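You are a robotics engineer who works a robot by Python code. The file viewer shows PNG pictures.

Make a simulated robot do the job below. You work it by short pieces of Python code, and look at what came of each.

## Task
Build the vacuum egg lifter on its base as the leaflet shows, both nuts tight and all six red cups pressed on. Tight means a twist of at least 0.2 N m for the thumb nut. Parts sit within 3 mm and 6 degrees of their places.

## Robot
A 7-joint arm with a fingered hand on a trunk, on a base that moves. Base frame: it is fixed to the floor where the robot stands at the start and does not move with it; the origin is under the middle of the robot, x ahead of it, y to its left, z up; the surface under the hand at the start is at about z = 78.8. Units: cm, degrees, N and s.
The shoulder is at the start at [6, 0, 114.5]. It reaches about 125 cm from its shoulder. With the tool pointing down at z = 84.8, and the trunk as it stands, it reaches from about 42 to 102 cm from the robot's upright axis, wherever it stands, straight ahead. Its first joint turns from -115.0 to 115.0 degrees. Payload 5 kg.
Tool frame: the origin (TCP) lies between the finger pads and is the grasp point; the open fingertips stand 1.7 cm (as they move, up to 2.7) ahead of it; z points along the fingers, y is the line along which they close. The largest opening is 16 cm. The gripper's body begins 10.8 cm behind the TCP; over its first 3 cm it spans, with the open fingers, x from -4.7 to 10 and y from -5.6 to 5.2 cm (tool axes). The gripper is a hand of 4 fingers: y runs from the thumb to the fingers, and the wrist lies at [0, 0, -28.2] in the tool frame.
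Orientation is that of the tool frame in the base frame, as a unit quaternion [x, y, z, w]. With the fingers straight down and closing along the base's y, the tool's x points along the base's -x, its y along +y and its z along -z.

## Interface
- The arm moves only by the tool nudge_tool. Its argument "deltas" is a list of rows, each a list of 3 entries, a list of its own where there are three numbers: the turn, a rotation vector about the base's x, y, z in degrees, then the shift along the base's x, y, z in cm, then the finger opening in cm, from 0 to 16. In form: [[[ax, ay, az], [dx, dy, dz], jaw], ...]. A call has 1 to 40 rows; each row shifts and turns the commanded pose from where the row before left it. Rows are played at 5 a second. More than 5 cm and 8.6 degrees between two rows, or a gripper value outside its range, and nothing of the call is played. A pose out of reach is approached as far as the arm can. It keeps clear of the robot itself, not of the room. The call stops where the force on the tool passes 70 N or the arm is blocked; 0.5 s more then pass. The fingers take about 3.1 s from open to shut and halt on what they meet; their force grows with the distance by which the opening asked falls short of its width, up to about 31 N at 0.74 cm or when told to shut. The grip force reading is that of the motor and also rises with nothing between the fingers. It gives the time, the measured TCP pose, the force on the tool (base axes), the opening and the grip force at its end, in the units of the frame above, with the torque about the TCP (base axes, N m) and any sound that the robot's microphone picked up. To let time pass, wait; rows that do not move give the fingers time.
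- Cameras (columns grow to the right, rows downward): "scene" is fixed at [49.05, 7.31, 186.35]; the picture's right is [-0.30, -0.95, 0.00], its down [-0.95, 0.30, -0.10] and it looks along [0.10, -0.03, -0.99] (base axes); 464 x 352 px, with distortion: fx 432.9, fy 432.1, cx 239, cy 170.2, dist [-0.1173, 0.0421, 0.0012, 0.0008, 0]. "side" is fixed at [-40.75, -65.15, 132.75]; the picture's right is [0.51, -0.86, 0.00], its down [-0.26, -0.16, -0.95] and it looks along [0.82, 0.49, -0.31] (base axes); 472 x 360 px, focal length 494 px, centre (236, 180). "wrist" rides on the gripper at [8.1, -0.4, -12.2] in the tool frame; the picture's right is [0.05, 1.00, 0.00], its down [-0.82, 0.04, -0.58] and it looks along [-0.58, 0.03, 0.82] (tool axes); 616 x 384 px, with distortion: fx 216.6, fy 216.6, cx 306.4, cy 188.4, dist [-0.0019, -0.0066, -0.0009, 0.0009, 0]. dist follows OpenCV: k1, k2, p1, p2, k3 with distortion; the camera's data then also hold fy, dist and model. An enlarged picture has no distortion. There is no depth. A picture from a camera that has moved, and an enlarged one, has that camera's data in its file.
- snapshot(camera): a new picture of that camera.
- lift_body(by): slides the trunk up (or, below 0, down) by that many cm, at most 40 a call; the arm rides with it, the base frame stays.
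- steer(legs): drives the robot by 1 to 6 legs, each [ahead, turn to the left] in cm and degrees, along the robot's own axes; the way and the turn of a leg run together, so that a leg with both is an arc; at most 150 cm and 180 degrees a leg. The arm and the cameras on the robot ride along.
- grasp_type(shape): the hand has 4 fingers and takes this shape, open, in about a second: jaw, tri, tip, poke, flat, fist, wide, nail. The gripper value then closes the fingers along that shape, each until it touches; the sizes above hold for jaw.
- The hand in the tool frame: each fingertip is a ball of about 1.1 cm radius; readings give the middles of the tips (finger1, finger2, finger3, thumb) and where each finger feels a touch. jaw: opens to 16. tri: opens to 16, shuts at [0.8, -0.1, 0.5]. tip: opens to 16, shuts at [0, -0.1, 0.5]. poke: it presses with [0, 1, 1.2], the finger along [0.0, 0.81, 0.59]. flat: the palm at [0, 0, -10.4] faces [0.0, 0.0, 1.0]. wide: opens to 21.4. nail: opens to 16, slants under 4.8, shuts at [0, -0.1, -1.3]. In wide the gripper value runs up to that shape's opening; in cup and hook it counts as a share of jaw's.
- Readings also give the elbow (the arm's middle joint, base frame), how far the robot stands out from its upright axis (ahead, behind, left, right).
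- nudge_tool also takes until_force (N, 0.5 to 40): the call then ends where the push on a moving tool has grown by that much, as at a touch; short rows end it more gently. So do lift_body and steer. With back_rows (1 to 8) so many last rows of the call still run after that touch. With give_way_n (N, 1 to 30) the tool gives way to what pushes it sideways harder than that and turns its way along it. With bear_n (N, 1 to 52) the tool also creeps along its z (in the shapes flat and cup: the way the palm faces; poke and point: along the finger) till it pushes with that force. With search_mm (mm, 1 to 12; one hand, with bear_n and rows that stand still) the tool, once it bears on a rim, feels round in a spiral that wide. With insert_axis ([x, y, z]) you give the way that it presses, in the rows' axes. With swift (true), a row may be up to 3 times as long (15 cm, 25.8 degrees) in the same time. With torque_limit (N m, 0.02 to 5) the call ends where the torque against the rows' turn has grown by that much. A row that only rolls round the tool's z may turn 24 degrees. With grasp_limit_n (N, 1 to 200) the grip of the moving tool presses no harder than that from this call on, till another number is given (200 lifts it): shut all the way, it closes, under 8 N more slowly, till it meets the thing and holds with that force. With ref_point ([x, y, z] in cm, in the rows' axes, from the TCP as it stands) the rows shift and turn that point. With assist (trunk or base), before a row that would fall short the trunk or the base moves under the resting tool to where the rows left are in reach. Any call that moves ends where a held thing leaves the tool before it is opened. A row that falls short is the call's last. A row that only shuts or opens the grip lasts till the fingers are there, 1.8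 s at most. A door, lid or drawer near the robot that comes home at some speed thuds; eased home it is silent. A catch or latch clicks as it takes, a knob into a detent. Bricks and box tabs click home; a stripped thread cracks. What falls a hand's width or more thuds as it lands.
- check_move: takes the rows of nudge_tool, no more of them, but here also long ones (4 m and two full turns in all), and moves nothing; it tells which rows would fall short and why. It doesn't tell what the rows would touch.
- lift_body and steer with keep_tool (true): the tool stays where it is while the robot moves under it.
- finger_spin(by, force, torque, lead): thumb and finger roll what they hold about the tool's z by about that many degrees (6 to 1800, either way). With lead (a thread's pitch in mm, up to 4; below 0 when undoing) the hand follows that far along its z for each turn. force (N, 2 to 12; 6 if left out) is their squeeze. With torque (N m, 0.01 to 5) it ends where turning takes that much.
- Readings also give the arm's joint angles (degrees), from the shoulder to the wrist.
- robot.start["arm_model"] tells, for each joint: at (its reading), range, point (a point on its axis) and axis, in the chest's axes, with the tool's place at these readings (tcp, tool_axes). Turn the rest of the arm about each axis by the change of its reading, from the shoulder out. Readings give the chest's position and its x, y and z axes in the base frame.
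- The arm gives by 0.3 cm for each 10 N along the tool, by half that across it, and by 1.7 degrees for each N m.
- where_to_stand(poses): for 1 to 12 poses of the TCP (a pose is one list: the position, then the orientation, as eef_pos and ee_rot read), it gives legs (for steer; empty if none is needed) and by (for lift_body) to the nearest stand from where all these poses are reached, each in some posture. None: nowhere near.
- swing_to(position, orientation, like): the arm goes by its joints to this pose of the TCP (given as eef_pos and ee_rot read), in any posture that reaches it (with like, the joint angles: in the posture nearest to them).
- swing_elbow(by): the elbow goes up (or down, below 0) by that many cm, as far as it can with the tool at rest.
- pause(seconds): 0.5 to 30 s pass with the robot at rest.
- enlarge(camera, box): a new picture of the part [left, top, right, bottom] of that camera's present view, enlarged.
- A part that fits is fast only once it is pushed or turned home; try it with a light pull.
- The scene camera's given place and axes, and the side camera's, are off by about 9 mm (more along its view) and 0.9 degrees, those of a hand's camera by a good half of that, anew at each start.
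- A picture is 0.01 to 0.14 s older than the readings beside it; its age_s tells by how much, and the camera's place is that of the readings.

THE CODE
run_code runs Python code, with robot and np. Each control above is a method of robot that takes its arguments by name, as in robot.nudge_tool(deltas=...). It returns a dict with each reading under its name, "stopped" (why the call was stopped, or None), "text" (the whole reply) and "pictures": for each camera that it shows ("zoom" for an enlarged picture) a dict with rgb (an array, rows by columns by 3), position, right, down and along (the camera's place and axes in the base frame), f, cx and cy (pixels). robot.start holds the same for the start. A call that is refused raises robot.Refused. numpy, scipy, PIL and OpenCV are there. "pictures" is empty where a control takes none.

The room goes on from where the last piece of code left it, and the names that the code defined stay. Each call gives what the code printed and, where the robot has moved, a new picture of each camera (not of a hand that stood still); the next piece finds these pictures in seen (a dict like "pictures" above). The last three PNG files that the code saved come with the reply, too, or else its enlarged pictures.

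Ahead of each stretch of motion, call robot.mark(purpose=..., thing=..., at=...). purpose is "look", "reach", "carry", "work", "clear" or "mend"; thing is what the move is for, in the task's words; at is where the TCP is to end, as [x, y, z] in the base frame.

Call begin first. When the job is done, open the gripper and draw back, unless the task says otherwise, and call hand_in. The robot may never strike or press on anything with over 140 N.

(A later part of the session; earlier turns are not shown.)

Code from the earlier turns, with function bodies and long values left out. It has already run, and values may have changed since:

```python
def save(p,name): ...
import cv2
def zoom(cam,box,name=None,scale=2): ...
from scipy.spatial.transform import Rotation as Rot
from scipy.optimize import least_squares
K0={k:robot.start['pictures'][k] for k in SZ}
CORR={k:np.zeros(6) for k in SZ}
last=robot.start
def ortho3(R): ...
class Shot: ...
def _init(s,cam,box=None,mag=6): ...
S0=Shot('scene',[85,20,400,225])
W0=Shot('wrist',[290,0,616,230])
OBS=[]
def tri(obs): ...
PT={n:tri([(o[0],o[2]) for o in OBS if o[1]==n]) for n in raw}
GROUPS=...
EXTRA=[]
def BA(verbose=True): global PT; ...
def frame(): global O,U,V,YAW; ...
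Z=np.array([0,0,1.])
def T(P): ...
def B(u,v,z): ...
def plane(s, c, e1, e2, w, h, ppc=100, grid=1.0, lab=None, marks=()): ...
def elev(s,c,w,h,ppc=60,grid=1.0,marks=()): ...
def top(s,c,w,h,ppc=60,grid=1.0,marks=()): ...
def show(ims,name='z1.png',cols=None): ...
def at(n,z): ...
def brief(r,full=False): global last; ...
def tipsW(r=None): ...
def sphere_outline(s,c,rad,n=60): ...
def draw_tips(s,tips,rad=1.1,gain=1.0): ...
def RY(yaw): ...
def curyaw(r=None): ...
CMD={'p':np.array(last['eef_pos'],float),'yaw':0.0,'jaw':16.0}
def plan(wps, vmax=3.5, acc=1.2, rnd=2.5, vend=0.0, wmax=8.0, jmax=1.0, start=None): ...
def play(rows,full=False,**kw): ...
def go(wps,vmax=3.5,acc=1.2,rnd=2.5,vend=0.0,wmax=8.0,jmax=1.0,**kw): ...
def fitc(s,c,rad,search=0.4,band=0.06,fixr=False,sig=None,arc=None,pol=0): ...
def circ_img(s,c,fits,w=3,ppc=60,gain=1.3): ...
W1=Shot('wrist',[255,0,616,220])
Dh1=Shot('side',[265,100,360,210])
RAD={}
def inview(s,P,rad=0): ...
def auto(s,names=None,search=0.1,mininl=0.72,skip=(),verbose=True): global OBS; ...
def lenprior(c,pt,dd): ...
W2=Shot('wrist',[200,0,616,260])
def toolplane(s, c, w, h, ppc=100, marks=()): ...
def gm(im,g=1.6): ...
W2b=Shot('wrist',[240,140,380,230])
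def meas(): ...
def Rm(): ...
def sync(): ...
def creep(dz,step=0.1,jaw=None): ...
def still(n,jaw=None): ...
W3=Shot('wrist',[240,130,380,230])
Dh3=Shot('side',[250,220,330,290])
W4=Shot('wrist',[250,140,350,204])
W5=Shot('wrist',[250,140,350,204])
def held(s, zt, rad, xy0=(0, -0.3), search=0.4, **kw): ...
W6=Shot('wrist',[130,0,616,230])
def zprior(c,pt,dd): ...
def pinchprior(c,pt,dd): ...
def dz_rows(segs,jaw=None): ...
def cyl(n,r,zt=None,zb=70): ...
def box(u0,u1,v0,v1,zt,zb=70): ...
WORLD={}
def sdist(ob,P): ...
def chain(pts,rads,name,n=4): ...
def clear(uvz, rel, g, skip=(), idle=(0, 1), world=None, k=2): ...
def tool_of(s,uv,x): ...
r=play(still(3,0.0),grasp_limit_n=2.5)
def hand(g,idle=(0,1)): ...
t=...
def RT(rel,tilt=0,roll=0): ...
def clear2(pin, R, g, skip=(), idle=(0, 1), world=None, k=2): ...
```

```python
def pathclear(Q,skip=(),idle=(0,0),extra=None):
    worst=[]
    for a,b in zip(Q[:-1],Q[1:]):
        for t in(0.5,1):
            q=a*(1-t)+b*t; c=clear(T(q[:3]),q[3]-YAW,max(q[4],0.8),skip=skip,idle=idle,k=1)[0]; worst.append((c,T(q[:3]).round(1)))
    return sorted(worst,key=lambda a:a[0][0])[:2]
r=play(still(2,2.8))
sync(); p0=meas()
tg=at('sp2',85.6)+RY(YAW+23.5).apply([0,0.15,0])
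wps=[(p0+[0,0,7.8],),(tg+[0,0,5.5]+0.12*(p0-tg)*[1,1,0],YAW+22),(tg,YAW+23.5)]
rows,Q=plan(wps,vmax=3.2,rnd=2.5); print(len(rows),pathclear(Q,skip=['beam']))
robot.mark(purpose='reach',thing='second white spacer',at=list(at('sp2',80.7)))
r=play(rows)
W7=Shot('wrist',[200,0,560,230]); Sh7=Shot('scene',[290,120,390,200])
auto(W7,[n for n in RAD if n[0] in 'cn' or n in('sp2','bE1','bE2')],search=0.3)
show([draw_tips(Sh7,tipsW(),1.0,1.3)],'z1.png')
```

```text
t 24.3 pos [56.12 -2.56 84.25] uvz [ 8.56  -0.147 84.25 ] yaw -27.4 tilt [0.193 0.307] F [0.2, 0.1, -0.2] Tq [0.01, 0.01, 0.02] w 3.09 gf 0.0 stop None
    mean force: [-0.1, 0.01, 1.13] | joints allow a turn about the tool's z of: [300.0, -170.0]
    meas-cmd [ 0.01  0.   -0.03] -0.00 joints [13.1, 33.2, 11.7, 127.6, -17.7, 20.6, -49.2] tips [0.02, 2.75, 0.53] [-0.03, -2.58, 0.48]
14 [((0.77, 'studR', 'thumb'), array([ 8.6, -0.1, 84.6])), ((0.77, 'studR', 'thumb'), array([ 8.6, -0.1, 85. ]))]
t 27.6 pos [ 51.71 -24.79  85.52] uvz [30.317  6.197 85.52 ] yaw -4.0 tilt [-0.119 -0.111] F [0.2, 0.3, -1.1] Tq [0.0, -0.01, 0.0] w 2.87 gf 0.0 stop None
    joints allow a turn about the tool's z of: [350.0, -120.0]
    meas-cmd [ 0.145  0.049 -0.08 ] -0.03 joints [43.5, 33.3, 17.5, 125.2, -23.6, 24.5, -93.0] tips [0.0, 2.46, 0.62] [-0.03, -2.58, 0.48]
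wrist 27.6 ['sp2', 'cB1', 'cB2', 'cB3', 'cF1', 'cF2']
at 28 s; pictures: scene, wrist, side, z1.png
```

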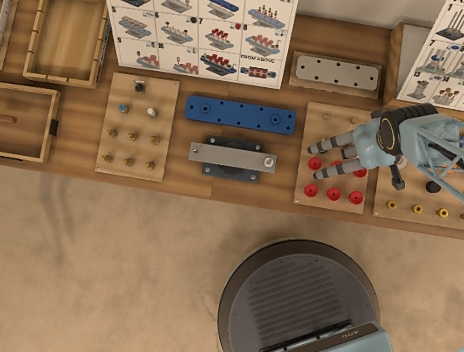

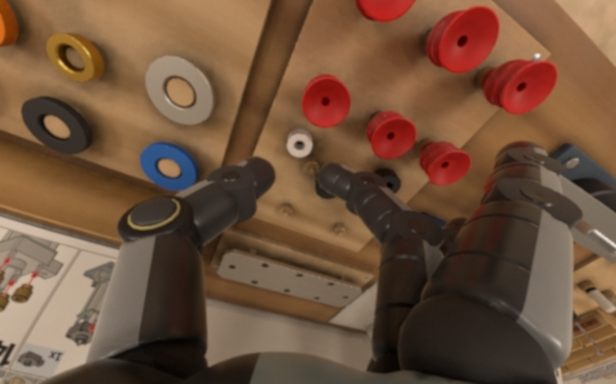

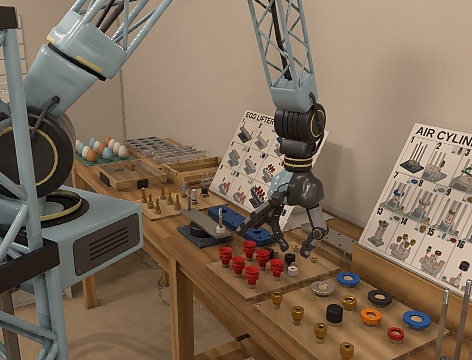

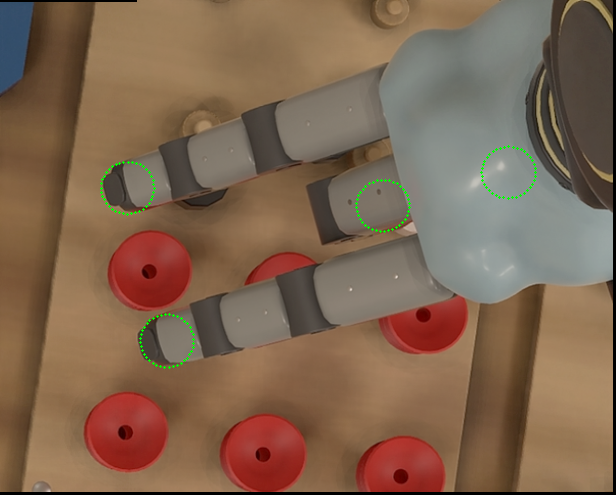

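```python
BA(); frame()
def aim(P,off=(0,-0.15),z=None,R=None):
    # TCP place that puts tool point off (x,y) over P
    R=Rm() if R is None else R
    q=np.array(P,float)-R[:,0]*off[0]-R[:,1]*off[1]
    q[2]=P[2] if z is None else z
    return q
print(T(PT['sp2']),(PT['sp2']-meas())@Rm())
sync(); tg=aim(PT['sp2'],z=80.72)
rows,Q=plan([(tg+[0,0,3.0],),(tg,)],vmax=0.5,acc=0.5,rnd=1,vend=0.05)
r=play(rows,until_force=2.5)
print('off',(PT['sp2']-meas())@Rm())
W8=Shot('wrist',[250,130,450,194]); show(gm(W8.im,1.3))
```

```text
scene [ 1.338 -0.001  0.455] [-1.316 -0.465  0.712] sd [0.186 0.2   0.13 ] [0.098 0.082 0.1  ]
side [-0.081  0.192 -0.111] [ 0.279  0.161 -0.284] sd [0.235 0.109 0.163] [0.037 0.096 0.049]
wrist [0.542 0.064 0.089] [-0.404  0.093  0.09 ] sd [0.111 0.075 0.096] [0.062 0.07  0.089]
wrist 0.0 39 rms 1.16 [] [-0.    -0.026  0.063 -0.041  0.025  0.047]
side 0.0 52 rms 0.58 [] 
scene 0.0 55 rms 0.39 [] 
wrist 3.8 20 rms 0.25 [] [-0.002 -0.019 -0.002  0.082 -0.022 -0.028]
wrist 5.9 8 rms 0.25 [] [-0.029  0.016  0.042 -0.053 -0.015 -0.007]
wrist 10.0 1 rms 0.09 [] [ 0.006 -0.009  0.005 -0.    -0.     0.   ]
wrist 16.1 6 rms 0.60 [] [-0.01   0.018 -0.048  0.011 -0.     0.015]
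wrist 27.6 6 rms 0.38 [] [ 0.04   0.024 -0.063 -0.002 -0.009 -0.028]
sd of first point bB1 [0.104 0.095 0.081]
[30.563  6.15  80.261] [ 0.101 -0.282  5.26 ]
t 30.6 pos [ 51.53 -24.96  80.73] uvz [30.483  6.055 80.73 ] yaw -4.0 tilt [-0.119 -0.111] F [0.6, 0.0, -0.6] Tq [-0.02, 0.0, -0.02] w 2.87 gf 0.2 stop stopped in row 11: the force on the tool changed by as much as was asked; the commanded pose now lies on the row's line, as far along as the tool got
    touch: [-, -, -, [0.08, -2.96, 1.91]] | joints allow a turn about the tool's z of: [350.0, -120.0] | stopped in row 11: the force on the tool changed by as much as was asked; the commanded pose now lies on the row's line, as far along as the tool got
    meas-cmd [0. 0. 0.] 0.00 joints [40.4, 38.3, 13.6, 124.9, -26.5, 19.4, -90.4] tips [0.0, 2.46, 0.62] [-0.03, -2.58, 0.48]
off [-0.057 -0.11   0.469]
at 31 s; pictures: scene, wrist, side, z1.png
```

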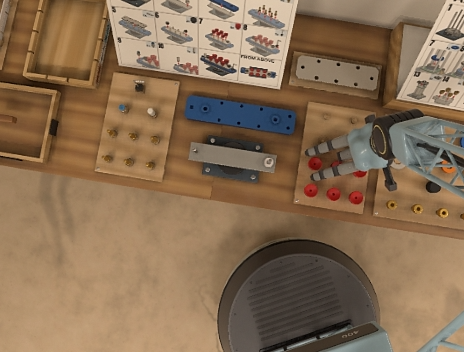

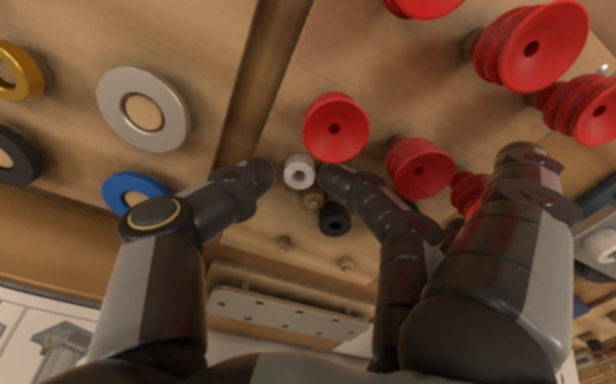

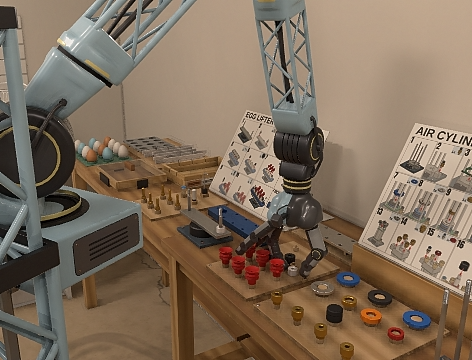

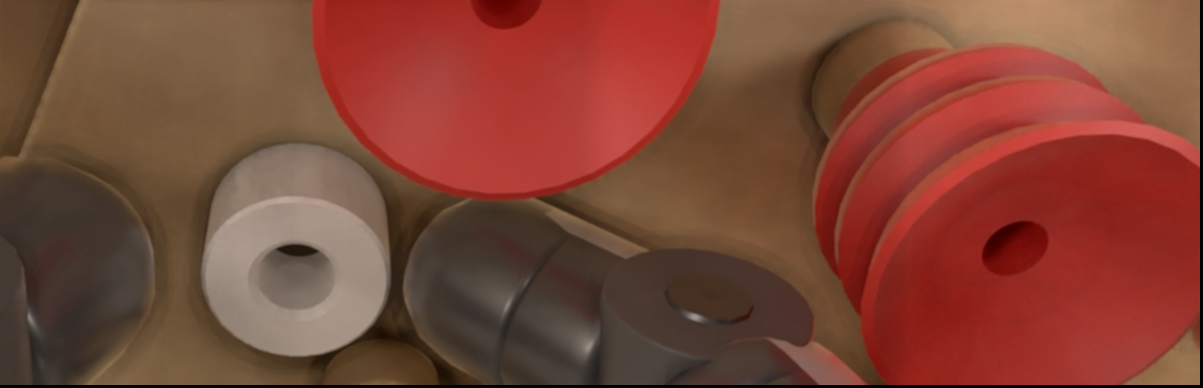

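```python
d=0.08*Rm()[:,1]+np.array([0,0,0.02])
r=play([[[0,0,0],list(d),2.4]]+still(1,0.0),grasp_limit_n=2); print(r['fingertips'])
W9=Shot('wrist',[250,140,350,204]); Sh9=Shot('scene',[295,130,372,188]); show([gm(W9.im,1.3),gm(Sh9.im,1.3)])
```

```text
t 32.1 pos [ 51.65 -24.92  80.73] uvz [30.393  6.143 80.73 ] yaw -4.0 tilt [-0.123 -0.225] F [0.1, 0.4, 1.1] Tq [-0.01, -0.04, 0.02] w 1.7 gf 1.5 stop None
    touch: [-, [0.0, 1.1, 0.65], -, [0.01, -1.09, 0.75]] | joints allow a turn about the tool's z of: [350.0, -120.0]
    meas-cmd [ 0.114 -0.04  -0.02 ] 0.00 joints [40.2, 38.3, 13.6, 124.9, -26.5, 19.4, -90.3] tips [-0.02, 2.06, 0.54] [0.01, -2.13, 0.41]
[[3.03, 12.08, -1.23], [-0.02, 2.06, 0.54], [-3.04, 11.93, -0.98], [0.01, -2.13, 0.41]]
at 32 s; pictures: scene, wrist, side, z1.png
```

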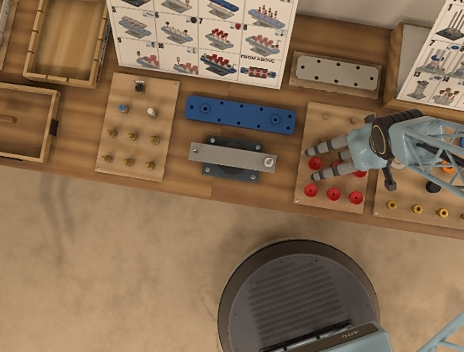

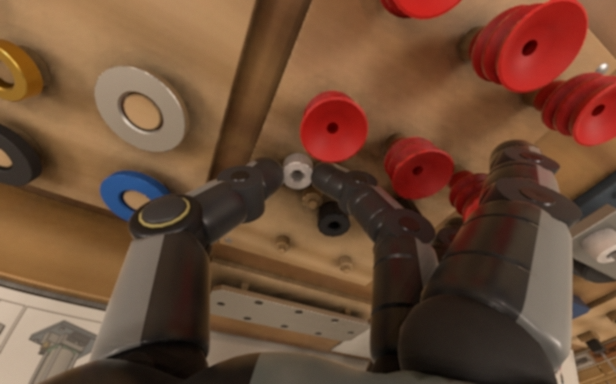

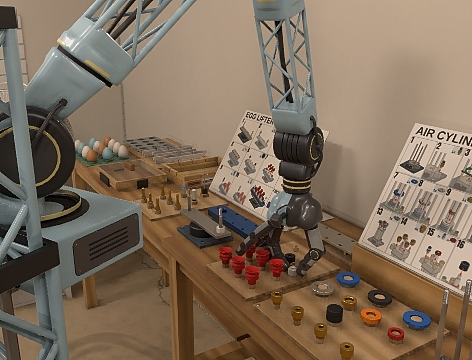

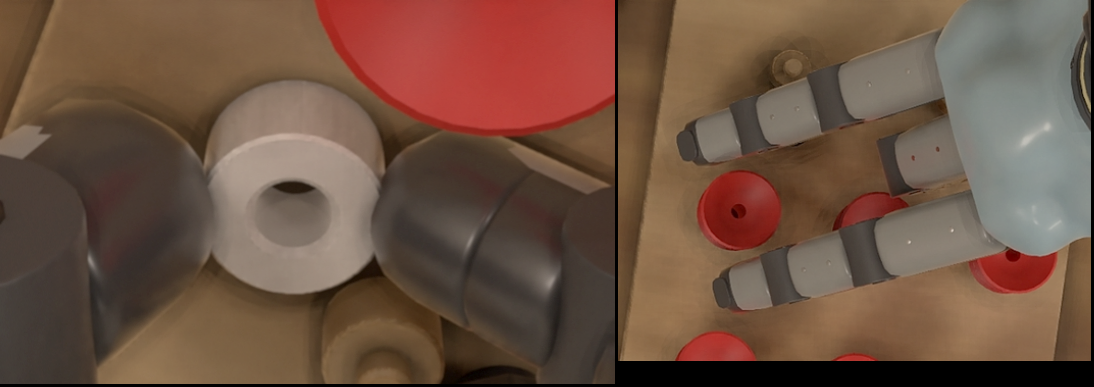

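```python
zt2=meas()[2]-PT['sp2'][2]
q,f=held(W9,zt2,1.09,(0,-0.1)); print(q,f['inl']); q2,f=held(W9,zt2,0.55,(0,-0.1)); print(q2,f['inl']); hp=(q+q2)/2
del RAD['sp2']; WORLD['spR']=cyl('studR',1.1,83.76)
t=T(PT['studL']); print([(rel,clear((t[0],t[1],84.25),rel,1.6,skip=['studL','beam'],k=1)) for rel in(-10,-5,0,5)])
robot.mark(purpose='carry',thing='second white spacer',at=list(at('studL',84.25)))
sync(); p0=meas()
r=go([(p0+[0,0,4.5],)],vmax=1.5,acc=0.5,vend=0.8)
tg=aim(PT['studL'],hp,92.4,RY(YAW-4).as_matrix())
wps=[(p0+[0,0,12.3],YAW+18),(tg+[0,0,0.8]+0.12*(p0-tg)*[1,1,0],YAW-4),(tg,)]
rows,Q=plan(wps,vmax=3.8,rnd=5); print(len(rows),pathclear(Q,idle=(0,1)))
r=play(rows,grasp_limit_n=6)
W10=Shot('wrist',[60,0,560,230]); Dh10=Shot('side',[155,150,232,225])
for rad in (1.09,0.55):
    q,f=held(W10,zt2,rad,(0,-0.1)); print(q,f['c'],f['r'],f['inl'])
ff=fitc(W10,at('studL',PT['beamFR'][2]),0.4,search=0.2,arc=(90,220),fixr=True); print('foot',ff['c'],ff['inl'],PT['studL'])
sc=f['c']
show([elev(Dh10,at('studL',90),5,7,120,0.5,[sc,sc-1.4*Z,PT['studL']]),gm(top(W10,at('studL',PT['beamFR'][2]),4,5,120,0.5,[at('studL',PT['beamFR'][2]),PT['studL'],ff['c']]),1.2)])
```

```text
[ 0.032 -0.229  0.469] 0.7083333333333334
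[-0.025 -0.248  0.469] 0.5694444444444444
[(-10, [(1.37, 'npB3', 'idle')]), (-5, [(1.25, 'npB3', 'idle')]), (0, [(0.49, 'npB3', 'idle')]), (5, [(-0.02, 'npB3', 'idle')])]
t 33.6 pos [ 51.52 -24.93  85.33] uvz [30.461  6.032 85.33 ] yaw -4.0 tilt [-0.119 -0.111] F [0.2, 0.3, 0.1] Tq [-0.02, 0.01, 0.0] w 1.74 gf 2.2 stop None
    touch: [-, [0.04, 1.03, 0.54], -, [-0.03, -1.0, 0.48]] | joints allow a turn about the tool's z of: [350.0, -120.0]
    meas-cmd [-0.13 -0.01  0.1 ] 0.00 joints [43.4, 33.5, 17.4, 125.4, -24.1, 24.1, -92.5] tips [-0.02, 2.06, 0.54] [0.01, -2.13, 0.41]
16 [((1.33, 'cB2', 'idle'), array([30.4,  6.1, 85.6])), ((1.67, 'cB2', 'idle'), array([30.4,  6.1, 86. ]))]
t 37.2 pos [64.19 13.01 92.38] uvz [-9.047 -0.216 92.38 ] yaw -31.1 tilt [-0.018  0.362] F [0.2, -0.8, 0.0] Tq [0.02, 0.01, -0.01] w 1.7 gf 6.3 stop None
    touch: [-, [0.01, 1.05, 0.61], -, [-0.02, -1.0, 0.46]] | joints allow a turn about the tool's z of: [270.0, -180.0]
    meas-cmd [-0.201  0.124 -0.02 ] 0.35 joints [1.3, 31.5, 17.0, 113.6, -14.2, 36.8, -34.1] tips [-0.06, 1.91, 0.6] [0.01, -2.13, 0.41]
[-0.249 -0.118  0.468] [64.342 12.783 91.911] 1.1064828897965495 0.7083333333333334
[-0.308 -0.114  0.468] [64.395 12.756 91.911] 0.540509444112689 0.5555555555555556
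foot [64.284 12.763 82.348] 1.0 [64.264 12.684 88.727]
at 37 s; pictures: scene, wrist, side, z1.png
```

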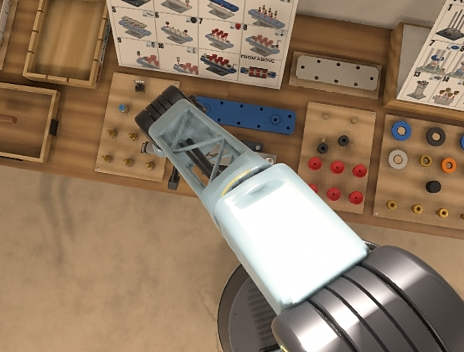

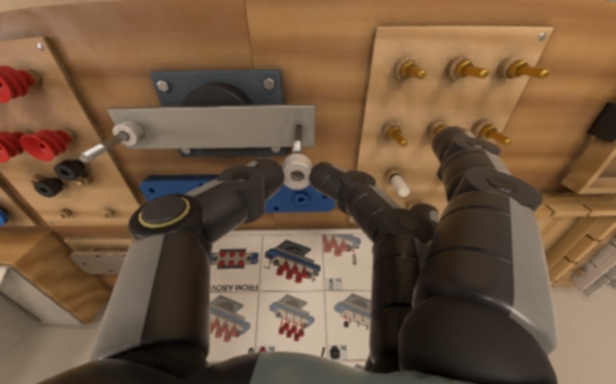

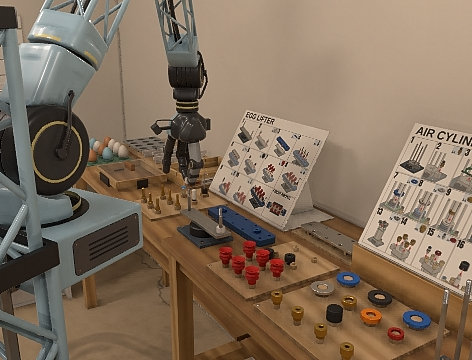

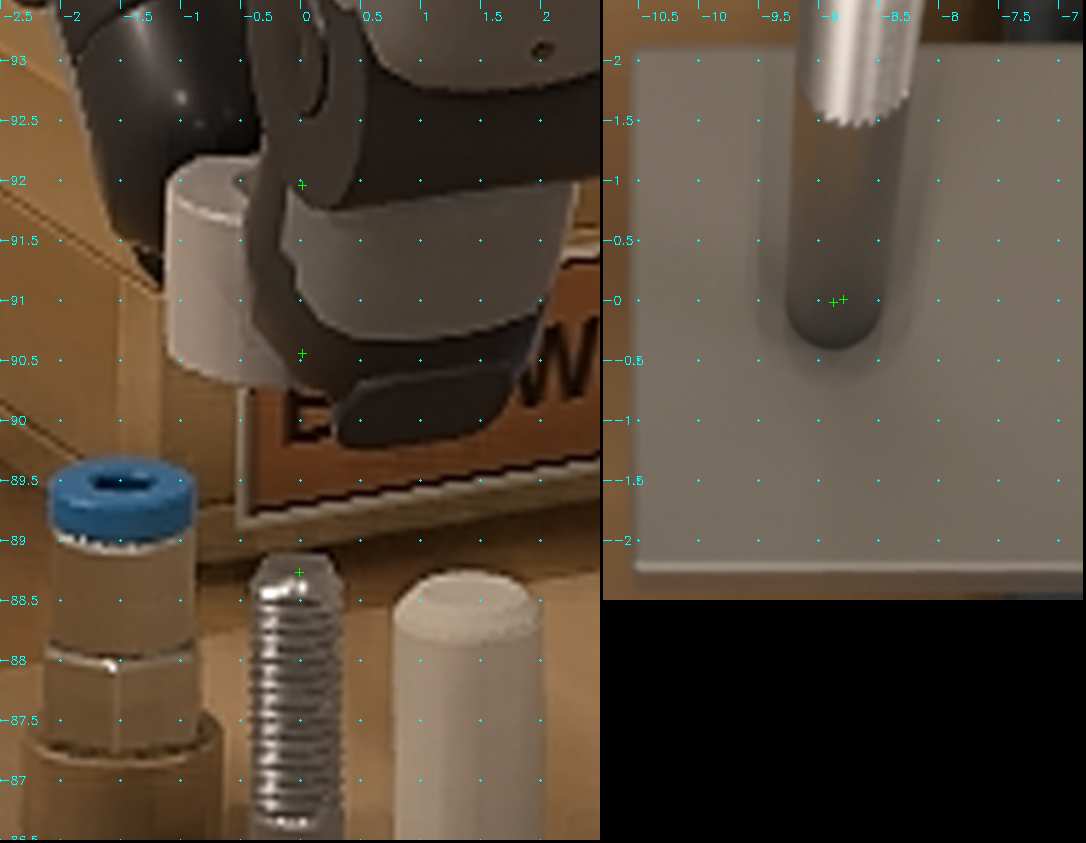

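```python
def crop(s,x0,y0,w,h):  # in base pixels of the camera
    K=K0[s.cam]; k=s.f/K['f']; a=int(round((x0-K['cx'])*k+s.cx)); b=int(round((y0-K['cy'])*k+s.cy))
    M=np.array([[1,0,-((x0-K['cx'])*k+s.cx)],[0,1,-((y0-K['cy'])*k+s.cy)]],float)
    return cv2.warpAffine(s.im,M,(int(w*k),int(h*k)))
show([gm(crop(s,262,142,70,56),1.3) for s in (W5,W6,W9,W10)],cols=2)
for s in (W0,W1,W2,W3,W5,W6,W7,W9,W10):
    print(s.t,(s.p0-s.tp)@s.tR,np.degrees(Rot.from_matrix((W0.tR.T@W0.R0).T@(s.tR.T@s.R0)).as_rotvec()))
```

```text
0.0 [  8.23  -0.48 -12.12] [0. 0. 0.]
3.8 [  8.056  -0.57  -12.234] [ 0.04  -0.06  -0.206]
5.9 [  7.898  -0.538 -12.374] [ 0.309  0.059 -0.094]
10.0 [  8.05   -0.522 -12.294] [ 0.244 -0.087 -0.152]
13.4 [  8.186  -0.631 -12.304] [ 0.172  0.057 -0.113]
16.1 [  8.09   -0.569 -12.323] [-0.029  0.053 -0.236]
27.6 [  8.275  -0.725 -12.363] [ 0.01  -0.018 -0.129]
32.1 [  8.203  -0.624 -12.222] [-0.029  0.037 -0.018]
37.2 [  8.024  -0.452 -12.374] [ 0.07   0.016 -0.126]
at 37 s; pictures: z1.png
```

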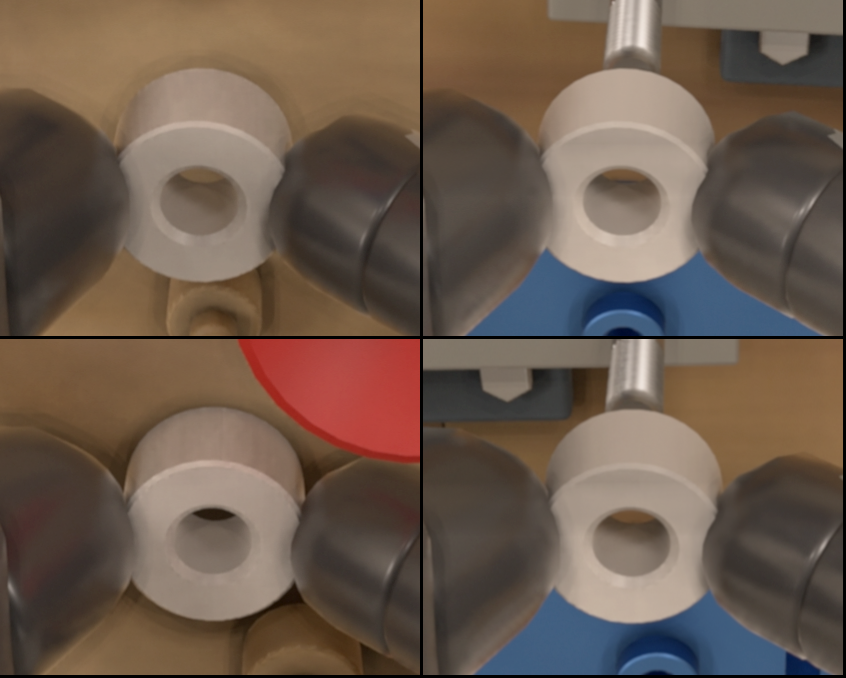

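```python
WS=[W0,W1,W2,W3,W4,W5,W6,W7,W8,W9,W10]
RM=Rot.from_matrix([s.tR.T@s.R0 for s in WS]).mean().as_matrix()
PM=np.mean([(s.p0-s.tp)@(s.R0@RM.T) for s in WS],0); print(PM)
def retool(s):
    s.tR=s.R0@RM.T; s.tp=s.p0-s.tR@PM
for s in WS+[W2b]: retool(s)
def _init2(s,cam,box=None,mag=6):
    _init(s,cam,box,mag)
    if cam=='wrist': retool(s)
Shot.__init__=_init2
def campose():
    p=last['pictures'].get('wrist') or robot.snapshot(camera='wrist')['pictures']['wrist']
    R=ortho3(np.array([p['right'],p['down'],p['along']],float).T)@RM.T
    return np.array(p['position'])-R@PM,R
def meas(): return campose()[0]
def Rm(): return campose()[1]
def play(rows,full=False,**kw):
    r=robot.nudge_tool(deltas=rows,**kw); brief(r,full)
    CMD['jaw']=rows[-1][2]
    m,R=campose(); cy=np.degrees(np.arctan2(-R[0,1],R[1,1]))
    if r['stopped'] or any(k in kw for k in('bear_n','give_way_n','search_mm')):
        CMD['p']=m.copy(); CMD['yaw']+= (cy-CMD['yaw']+180)%360-180
    else:
        CMD['p']=CMD['p']+np.sum([x[1] for x in rows],axis=0); CMD['yaw']+=sum(x[0][2] for x in rows)
    print('    cam',m,'cam-cmd',m-CMD['p'],'%.2f'%((cy-CMD['yaw']+180)%360-180),'tilt',np.degrees(R[:2,2]),'tips',r['fingertips'][1],r['fingertips'][3],'idle',r['fingertips'][0],'j',r['joint angles'])
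    return r
sync()
rows=dz_rows([(-1.3,0.45),(-1.0,0.25),(-5.4,0.5),(-0.8,0.13)]); rows[0][1][0]-=0.07
r=play(rows,until_force=5)
Dh11=Shot('side',[155,175,232,235]); show(gm(Dh11.im,1.3))
```

```text
[  8.115  -0.555 -12.298]
t 42.6 pos [64.2  12.97 84.24] uvz [-9.016 -0.188 84.24 ] yaw -31.3 tilt [0. 0.] F [0.0, -0.6, -0.1] Tq [-0.03, 0.02, -0.02] w 1.7 gf 6.3 stop stopped in row 24: the force on the tool changed by as much as was asked; the commanded pose now lies on the row's line, as far along as the tool got
    touch: [-, [0.03, 0.99, 0.62], -, [0.01, -1.14, 0.75]] | joints allow a turn about the tool's z of: [270.0, -180.0] | stopped in row 24: the force on the tool changed by as much as was asked; the commanded pose now lies on the row's line, as far along as the tool got
    cam [64.387 12.909 84.194] cam-cmd [0. 0. 0.] 0.00 tilt [-0.073 -0.009] tips [-0.06, 1.91, 0.6] [0.02, -1.96, 0.39] idle [3.04, 9.57, 0.33] j [-1.7, 39.0, 13.4, 113.9, -17.4, 29.0, -31.1]
at 43 s; pictures: scene, wrist, side, z1.png
```

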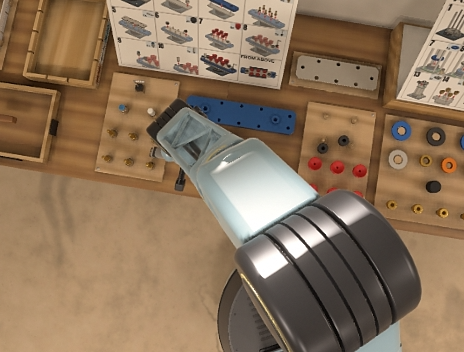

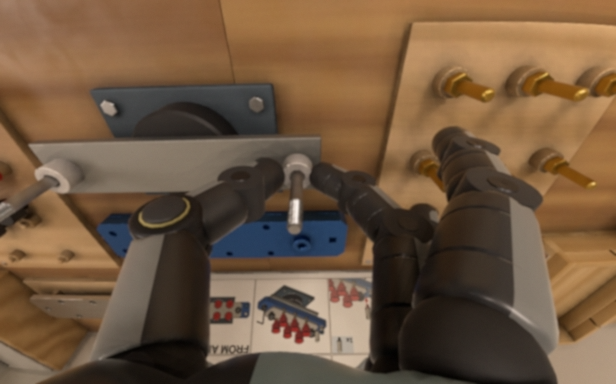

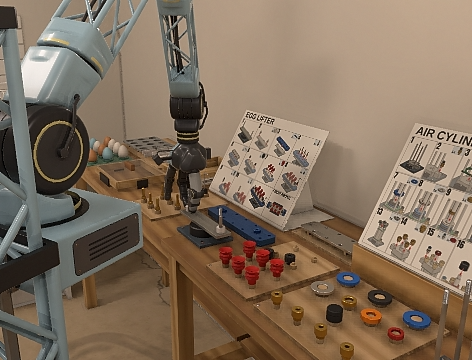

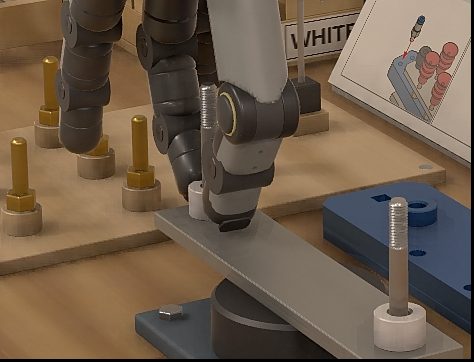

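```python
show([gm(Dh1.im,1.4),gm(crop(W1,330,140,130,120),1.5)])
show([gm(top(S0,B(0,6,79.4),32,20,40,1),1.2)],'z2.png')
```

```text
at 43 s; pictures: z1.png, z2.png
```

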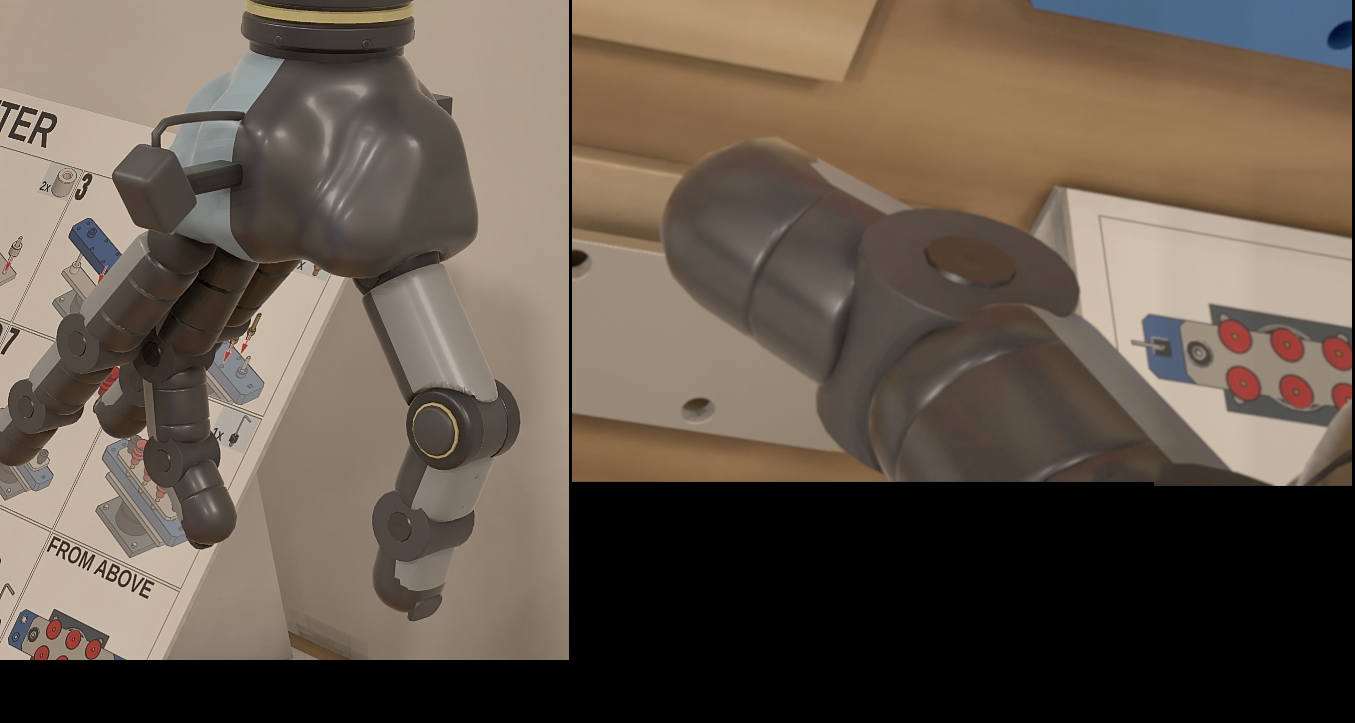

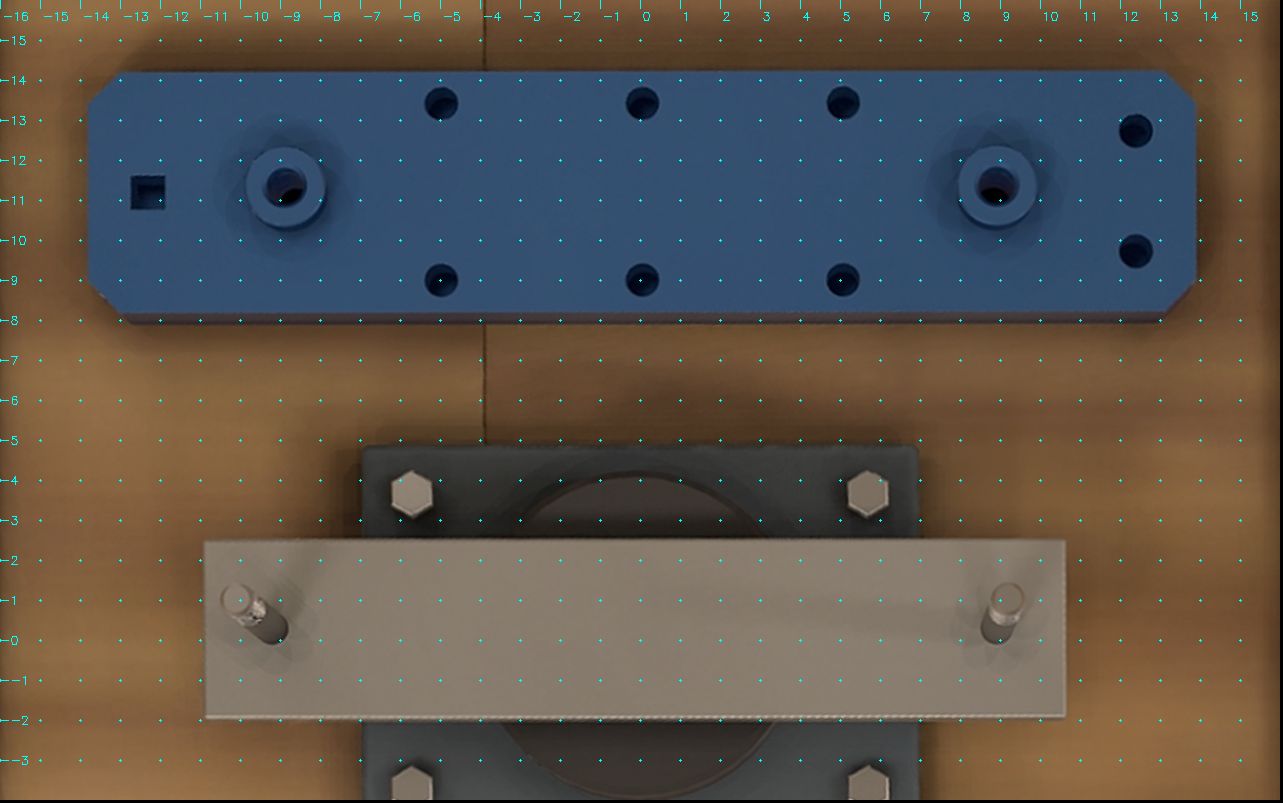

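```python
print('finger DIP',tool_of(Dh1,(164,460),1.1),'PIP',tool_of(Dh1,(150,352),1.2),'thumb IP',tool_of(Dh1,(399,526),1.3),'MP',tool_of(Dh1,(434,428),1.6))
WORLD['spL']=cyl('studL',1.1,83.76)
BC=(PT['bossL']+PT['bossR'])/2; print(T(BC))
robot.mark(purpose='clear',thing='second white spacer',at=list(meas()+[0,0,8]))
r=play(still(2,2.8))
sync(); p0=meas()
r=go([(p0+[0,0,6.5],),(p0+[0,0,8.5]+1.5*V+1.0*U,YAW+5)],vmax=3,rnd=1.5)
robot.mark(purpose='reach',thing='blue manifold',at=[BC[0],BC[1],79.9])
r=brief(robot.grasp_type(shape='jaw')); CMD['jaw']=16
tg=BC.copy(); tg[2]=86.5
wps=[(tg+[0,0,5.0],YAW+80,7.6),(tg,YAW+90,7.0)]
rows,Q=plan(wps,vmax=3,rnd=2); print(len(rows)); print(robot.check_move(deltas=rows)['text'])
```

```text
finger DIP [ 1.1    5.494 -1.609] PIP [ 1.2    6.36  -5.694] thumb IP [ 1.3   -6.066 -1.994] MP [ 1.6   -7.52  -5.972]
[ 0.08  11.101 80.637]
t 43.9 pos [64.19 12.97 84.23] uvz [-9.012 -0.197 84.23 ] yaw -31.3 tilt [0. 0.] F [-1.0, 0.1, 0.3] Tq [0.02, -0.01, -0.02] w 2.97 gf 0.0 stop None
    mean force: [0.06, 0.14, 0.54] | touch: [-, -, -, [-0.26, -3.1, 1.87]] | joints allow a turn about the tool's z of: [270.0, -180.0]
    cam [64.379 12.913 84.183] cam-cmd [-0.008  0.005 -0.01 ] -0.00 tilt [-0.065  0.014] tips [-0.06, 2.42, 0.63] [0.04, -2.85, 0.42] idle [3.04, 9.57, 0.33] j [-1.7, 39.0, 13.4, 114.0, -17.3, 29.0, -31.1]
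t 45.5 pos [64.93 11.33 92.49] uvz [-7.898  1.216 92.49 ] yaw -22.4 tilt [0.022 0.112] F [-0.5, -0.1, -0.3] Tq [0.05, 0.0, 0.0] w 2.99 gf 0.1 stop None
    joints allow a turn about the tool's z of: [280.0, -170.0]
    cam [65.089 11.359 92.589] cam-cmd [-0.159  0.025 -0.095] -0.03 tilt [ 0.089 -0.098] tips [-0.08, 2.5, 0.59] [-0.02, -2.68, 0.42] idle [3.02, 12.52, -1.4] j [4.3, 32.0, 19.0, 112.8, -16.4, 37.8, -42.6]
t 46.4 pos [64.93 11.34 92.47] uvz [-7.907  1.211 92.47 ] yaw -22.4 tilt [0.022 0.112] F [0.0, 0.0, -0.2] Tq [0.01, 0.0, -0.01] w 15.94 gf 0.1 stop None
14
every row is in reach
fingertips at the last pose, as now bent (base frame): [[60.3, 1.2, 85.9], [61.9, 3.7, 85.8], [63.1, 6.5, 85.9], [77.9, -4.5, 86.0]]
at 46 s; pictures: scene, wrist, side
```

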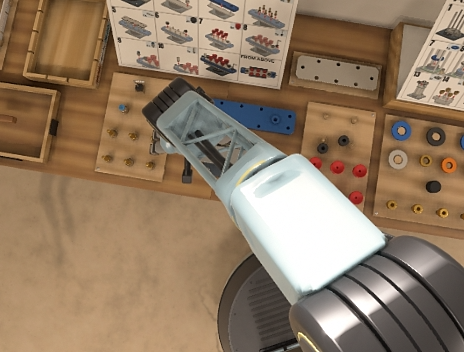

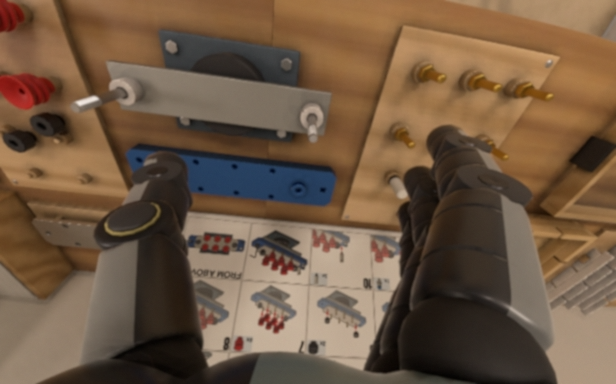

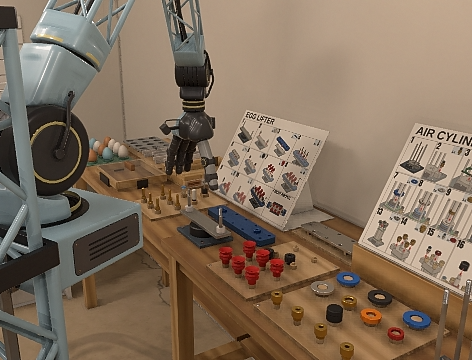

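```python
W12=Shot('wrist',[0,0,616,230])
auto(W12,[n for n in RAD if n in('bB1','bB2','bF1','bF2','bF3','bossL','nL1','nL2','nut1','nut2','nG1')],search=0.3)
tg=BC.copy(); tg[2]=84.5
wps=[(tg+[0,0,7.0],YAW+80,7.4),(tg+[0,0,3.0],YAW+90,7.0),(tg,)]
r=go(wps,vmax=3,rnd=2)
W13=Shot('wrist',[60,0,560,300]); show(cv2.resize(W13.im,None,fx=0.5,fy=0.5,interpolation=cv2.INTER_AREA))
```

```text
wrist 46.4 ['bB1', 'bB2', 'bF1', 'bF2', 'bF3', 'nL1', 'nL2']
t 49.9 pos [69.86 -0.35 84.42] uvz [ 0.194 10.975 84.42 ] yaw 62.8 tilt [0. 0.] F [0.0, 0.5, 0.5] Tq [-0.03, -0.03, 0.03] w 7.01 gf 0.1 stop None
    joints allow a turn about the tool's z of: [360.0, -70.0]
    cam [69.688 -0.378 84.404] cam-cmd [-0.337 -0.072 -0.096] 0.19 tilt [ 0.019 -0.073] tips [0.11, 4.61, 0.61] [0.0, -4.79, 0.35] idle [3.07, 4.53, 0.78] j [26.1, 46.3, 34.1, 107.4, -40.1, 39.0, -120.5]
at 50 s; pictures: scene, wrist, side, z1.png
```

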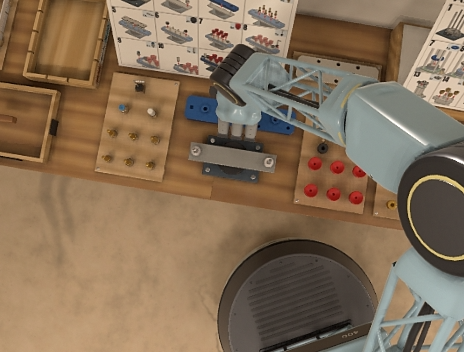

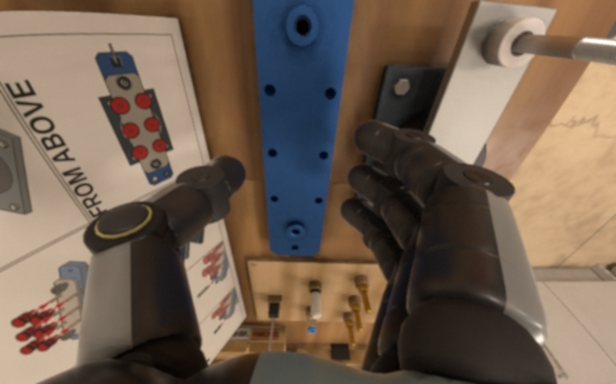

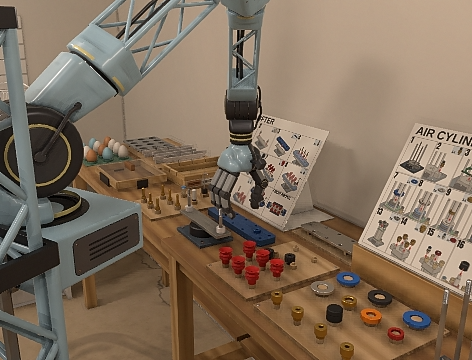

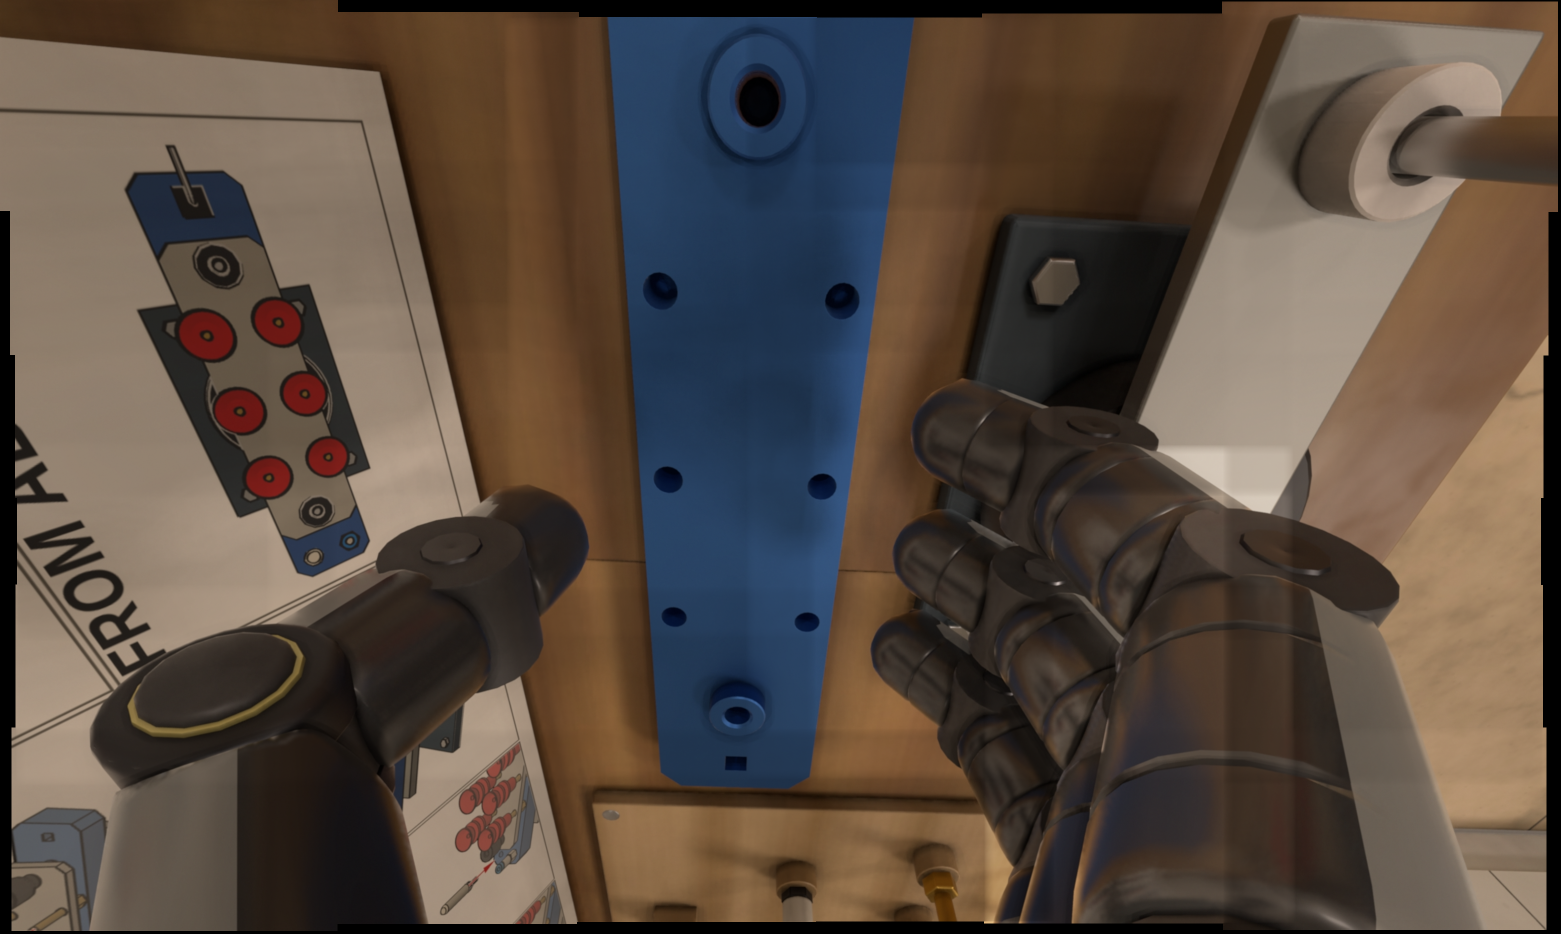

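```python
import inspect
src=open('/dev/null').read()
DSIG=np.array([.08,.08,.08,.002,.002,.002])
def BA(verbose=True):
    names=sorted({o[1] for o in OBS}); idx={n:i for i,n in enumerate(names)}
    shots=[]
    for o in OBS:
        if not any(o[0] is s for s in shots): shots.append(o[0])
    keys=sorted({s.t for s in shots if s.cam=='wrist'})
    d0={s.t:s.d for s in shots if s.cam=='wrist'}
    cams=['scene','side','wrist']
    x0=np.concatenate([CORR[c] for c in cams]+[d0[k] for k in keys]+[PT[n] for n in names])
    grp=[(s,np.array([idx[o[1]] for o in OBS if o[0] is s]),np.array([o[2] for o in OBS if o[0] is s]),np.array([o[3] for o in OBS if o[0] is s])) for s in shots]
    def unpack(x):
        c={k:x[6*i:6*i+6] for i,k in enumerate(cams)}
        dd={k:x[18+6*i:24+6*i] for i,k in enumerate(keys)}
        return c,dd,x[18+6*len(keys):].reshape(-1,3)
    def res(x):
        c,dd,P=unpack(x); r=[]
        for s,ii,uv,sg in grp:
            r.append(((s.projn(P[ii],c[s.cam],dd.get(s.t) if s.cam=='wrist' else None)*s.f+[s.cx,s.cy]-uv)/sg[:,None]).ravel())
        for k in cams:
            f=0.55 if k=='wrist' else 1
            r.append(c[k]/(f*np.array([.5,.5,.9,.009,.009,.009])))
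        for k in keys: r.append(dd[k]/DSIG)
        for g in GROUPS:
            ii=[idx[n] for n in g if n in idx]
            if len(ii)>1: z=P[ii,2]; r.append((z-z.mean())/0.02)
        pt={n:P[i] for n,i in idx.items()}
        for e in EXTRA: r.append(np.ravel(e(c,pt,dd)))
        return np.concatenate(r)
    sol=least_squares(res,x0,loss='soft_l1',f_scale=2.0,x_scale='jac',max_nfev=30)
    c,dd,P=unpack(sol.x)
    for k in cams: CORR[k]=c[k].copy()
    for s in shots:
        if s.cam=='wrist': s.d=dd[s.t].copy()
    for n,i in idx.items(): PT[n]=P[i].copy()
    cov=np.linalg.inv(sol.jac.T@sol.jac); sd=np.sqrt(np.diag(cov))
    if verbose:
        for i,k in enumerate(cams): print(k,CORR[k][:3],np.degrees(CORR[k][3:]),'sd',sd[6*i:6*i+3],np.degrees(sd[6*i+3:6*i+6]))
        for s,ii,uv,sg in grp:
            e=np.linalg.norm(s.proj(P[ii])-uv,axis=1); print(s.cam,s.t,len(e),'rms %.2f'%np.sqrt((e**2).mean()),[(names[ii[j]],round(e[j],1)) for j in range(len(e)) if e[j]>2.5*sg[j]], (np.r_[s.d[:3],np.degrees(s.d[3:])] if s.cam=='wrist' else ''))
auto(W13,['bB1','bB2','bB3','bF1','bF2','bF3','bossL','bossR','nL1'],search=0.35)
OBS.append((W13,'boltBR',np.array([1055.5,282])*2+1,2.5))
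auto(W10,['bF1','bossL','nL2','nR2'],search=0.3)
BA(); frame(); BC=(PT['bossL']+PT['bossR'])/2
def tpose(s):
    Q=Rot.from_rotvec(s.d[3:]).as_matrix(); return s.tp+s.d[:3],Q@s.tR
tp_,tR_=tpose(W13); print('plate centre in tool',(BC-tp_)@tR_,'axis',((PT['bossR']-PT['bossL'])/17.6)@tR_)
print(T(PT['sp2']),T(PT['studL']),T(PT['bE1']))
c=tp_+tR_@[0,0,0.55]; show(gm(toolplane(W13,c,12,4,100),1.4))
```

```text
wrist 49.9 ['bB1', 'bB2', 'bB3', 'bF1', 'bF2', 'bF3', 'bossL', 'nL1']
wrist 37.2 ['nL2']
scene [1.21  0.213 0.362] [-1.256 -0.455  0.677] sd [0.157 0.189 0.12 ] [0.098 0.077 0.086]
side [-0.189  0.202 -0.227] [ 0.293  0.141 -0.316] sd [0.192 0.11  0.13 ] [0.038 0.084 0.047]
wrist [0.627 0.005 0.014] [-0.397  0.103  0.052] sd [0.06  0.065 0.082] [0.069 0.076 0.087]
wrist 0.0 39 rms 1.16 [] [ 0.045 -0.006  0.103 -0.046  0.024  0.049]
side 0.0 52 rms 0.57 [] 
scene 0.0 55 rms 0.40 [] 
wrist 3.8 20 rms 0.26 [] [-0.005 -0.012  0.004  0.081 -0.066 -0.034]
wrist 5.9 8 rms 0.18 [] [-0.038  0.027  0.041 -0.096 -0.026 -0.029]
wrist 10.0 1 rms 0.01 [] [-0.003 -0.002 -0.001 -0.     0.     0.   ]
wrist 16.1 6 rms 0.48 [] [-0.033  0.033 -0.077  0.012  0.001  0.03 ]
wrist 27.6 6 rms 0.23 [] [ 0.066  0.049 -0.08   0.008 -0.022 -0.041]
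wrist 46.4 7 rms 0.12 [] [0.002 0.033 0.039 0.045 0.052 0.059]
wrist 49.9 9 rms 0.42 [] [-0.007 -0.037  0.028  0.024  0.058 -0.035]
wrist 37.2 1 rms 0.05 [] [-0.006 -0.074 -0.061 -0.09   0.012 -0.005]
plate centre in tool [-0.358 -0.145  3.787] axis [1.    0.    0.001]
[30.589  6.16  80.26 ] [-8.799 -0.    88.737] [12.376 12.645 79.888]
at 50 s; pictures: z1.png
```

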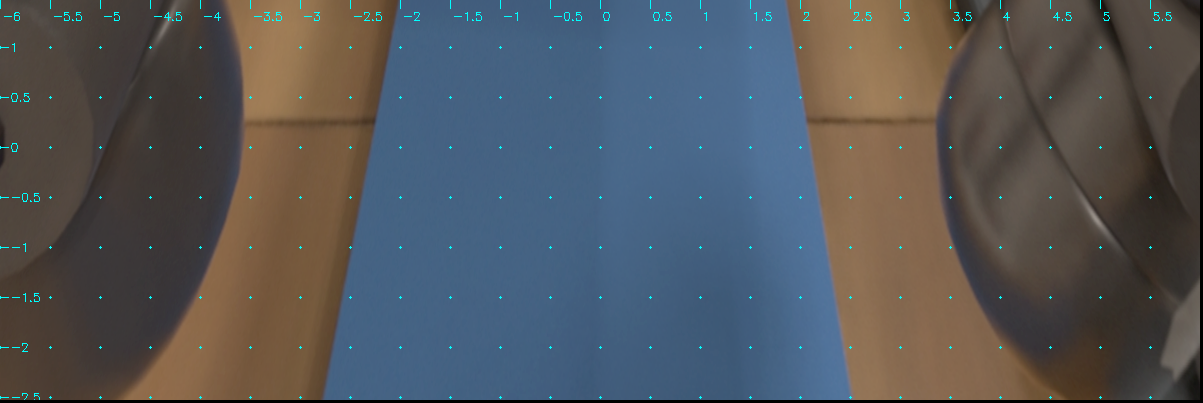

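```python
sync(); p0=meas()
tg=p0+tR_@np.array([-0.36,-0.05,0]); tg[2]=80.3
rows,Q=plan([(tg+[0,0,2.8],),(tg,)],vmax=0.5,acc=0.5,rnd=1,vend=0.15)
r=play(rows+creep(-0.3,0.1),until_force=3)
```

```text
t 52.7 pos [70.15 -0.13 80.06] uvz [-0.035 11.261 80.06 ] yaw 62.8 tilt [-0.06   0.098] F [-0.5, 0.1, 0.2] Tq [0.04, 0.02, 0.03] w 7.01 gf 0.0 stop None
    touch: [-, [-0.12, 7.09, -1.25], -, -] | joints allow a turn about the tool's z of: [360.0, -70.0]
    cam [69.79  -0.153 80.141] cam-cmd [-0.107 -0.071  0.141] 0.17 tilt [-0.028  0.005] tips [0.05, 4.51, 0.63] [0.0, -4.79, 0.35] idle [3.07, 4.53, 0.78] j [23.8, 50.0, 31.2, 106.6, -42.6, 35.9, -118.4]
at 53 s; pictures: scene, wrist, side
```

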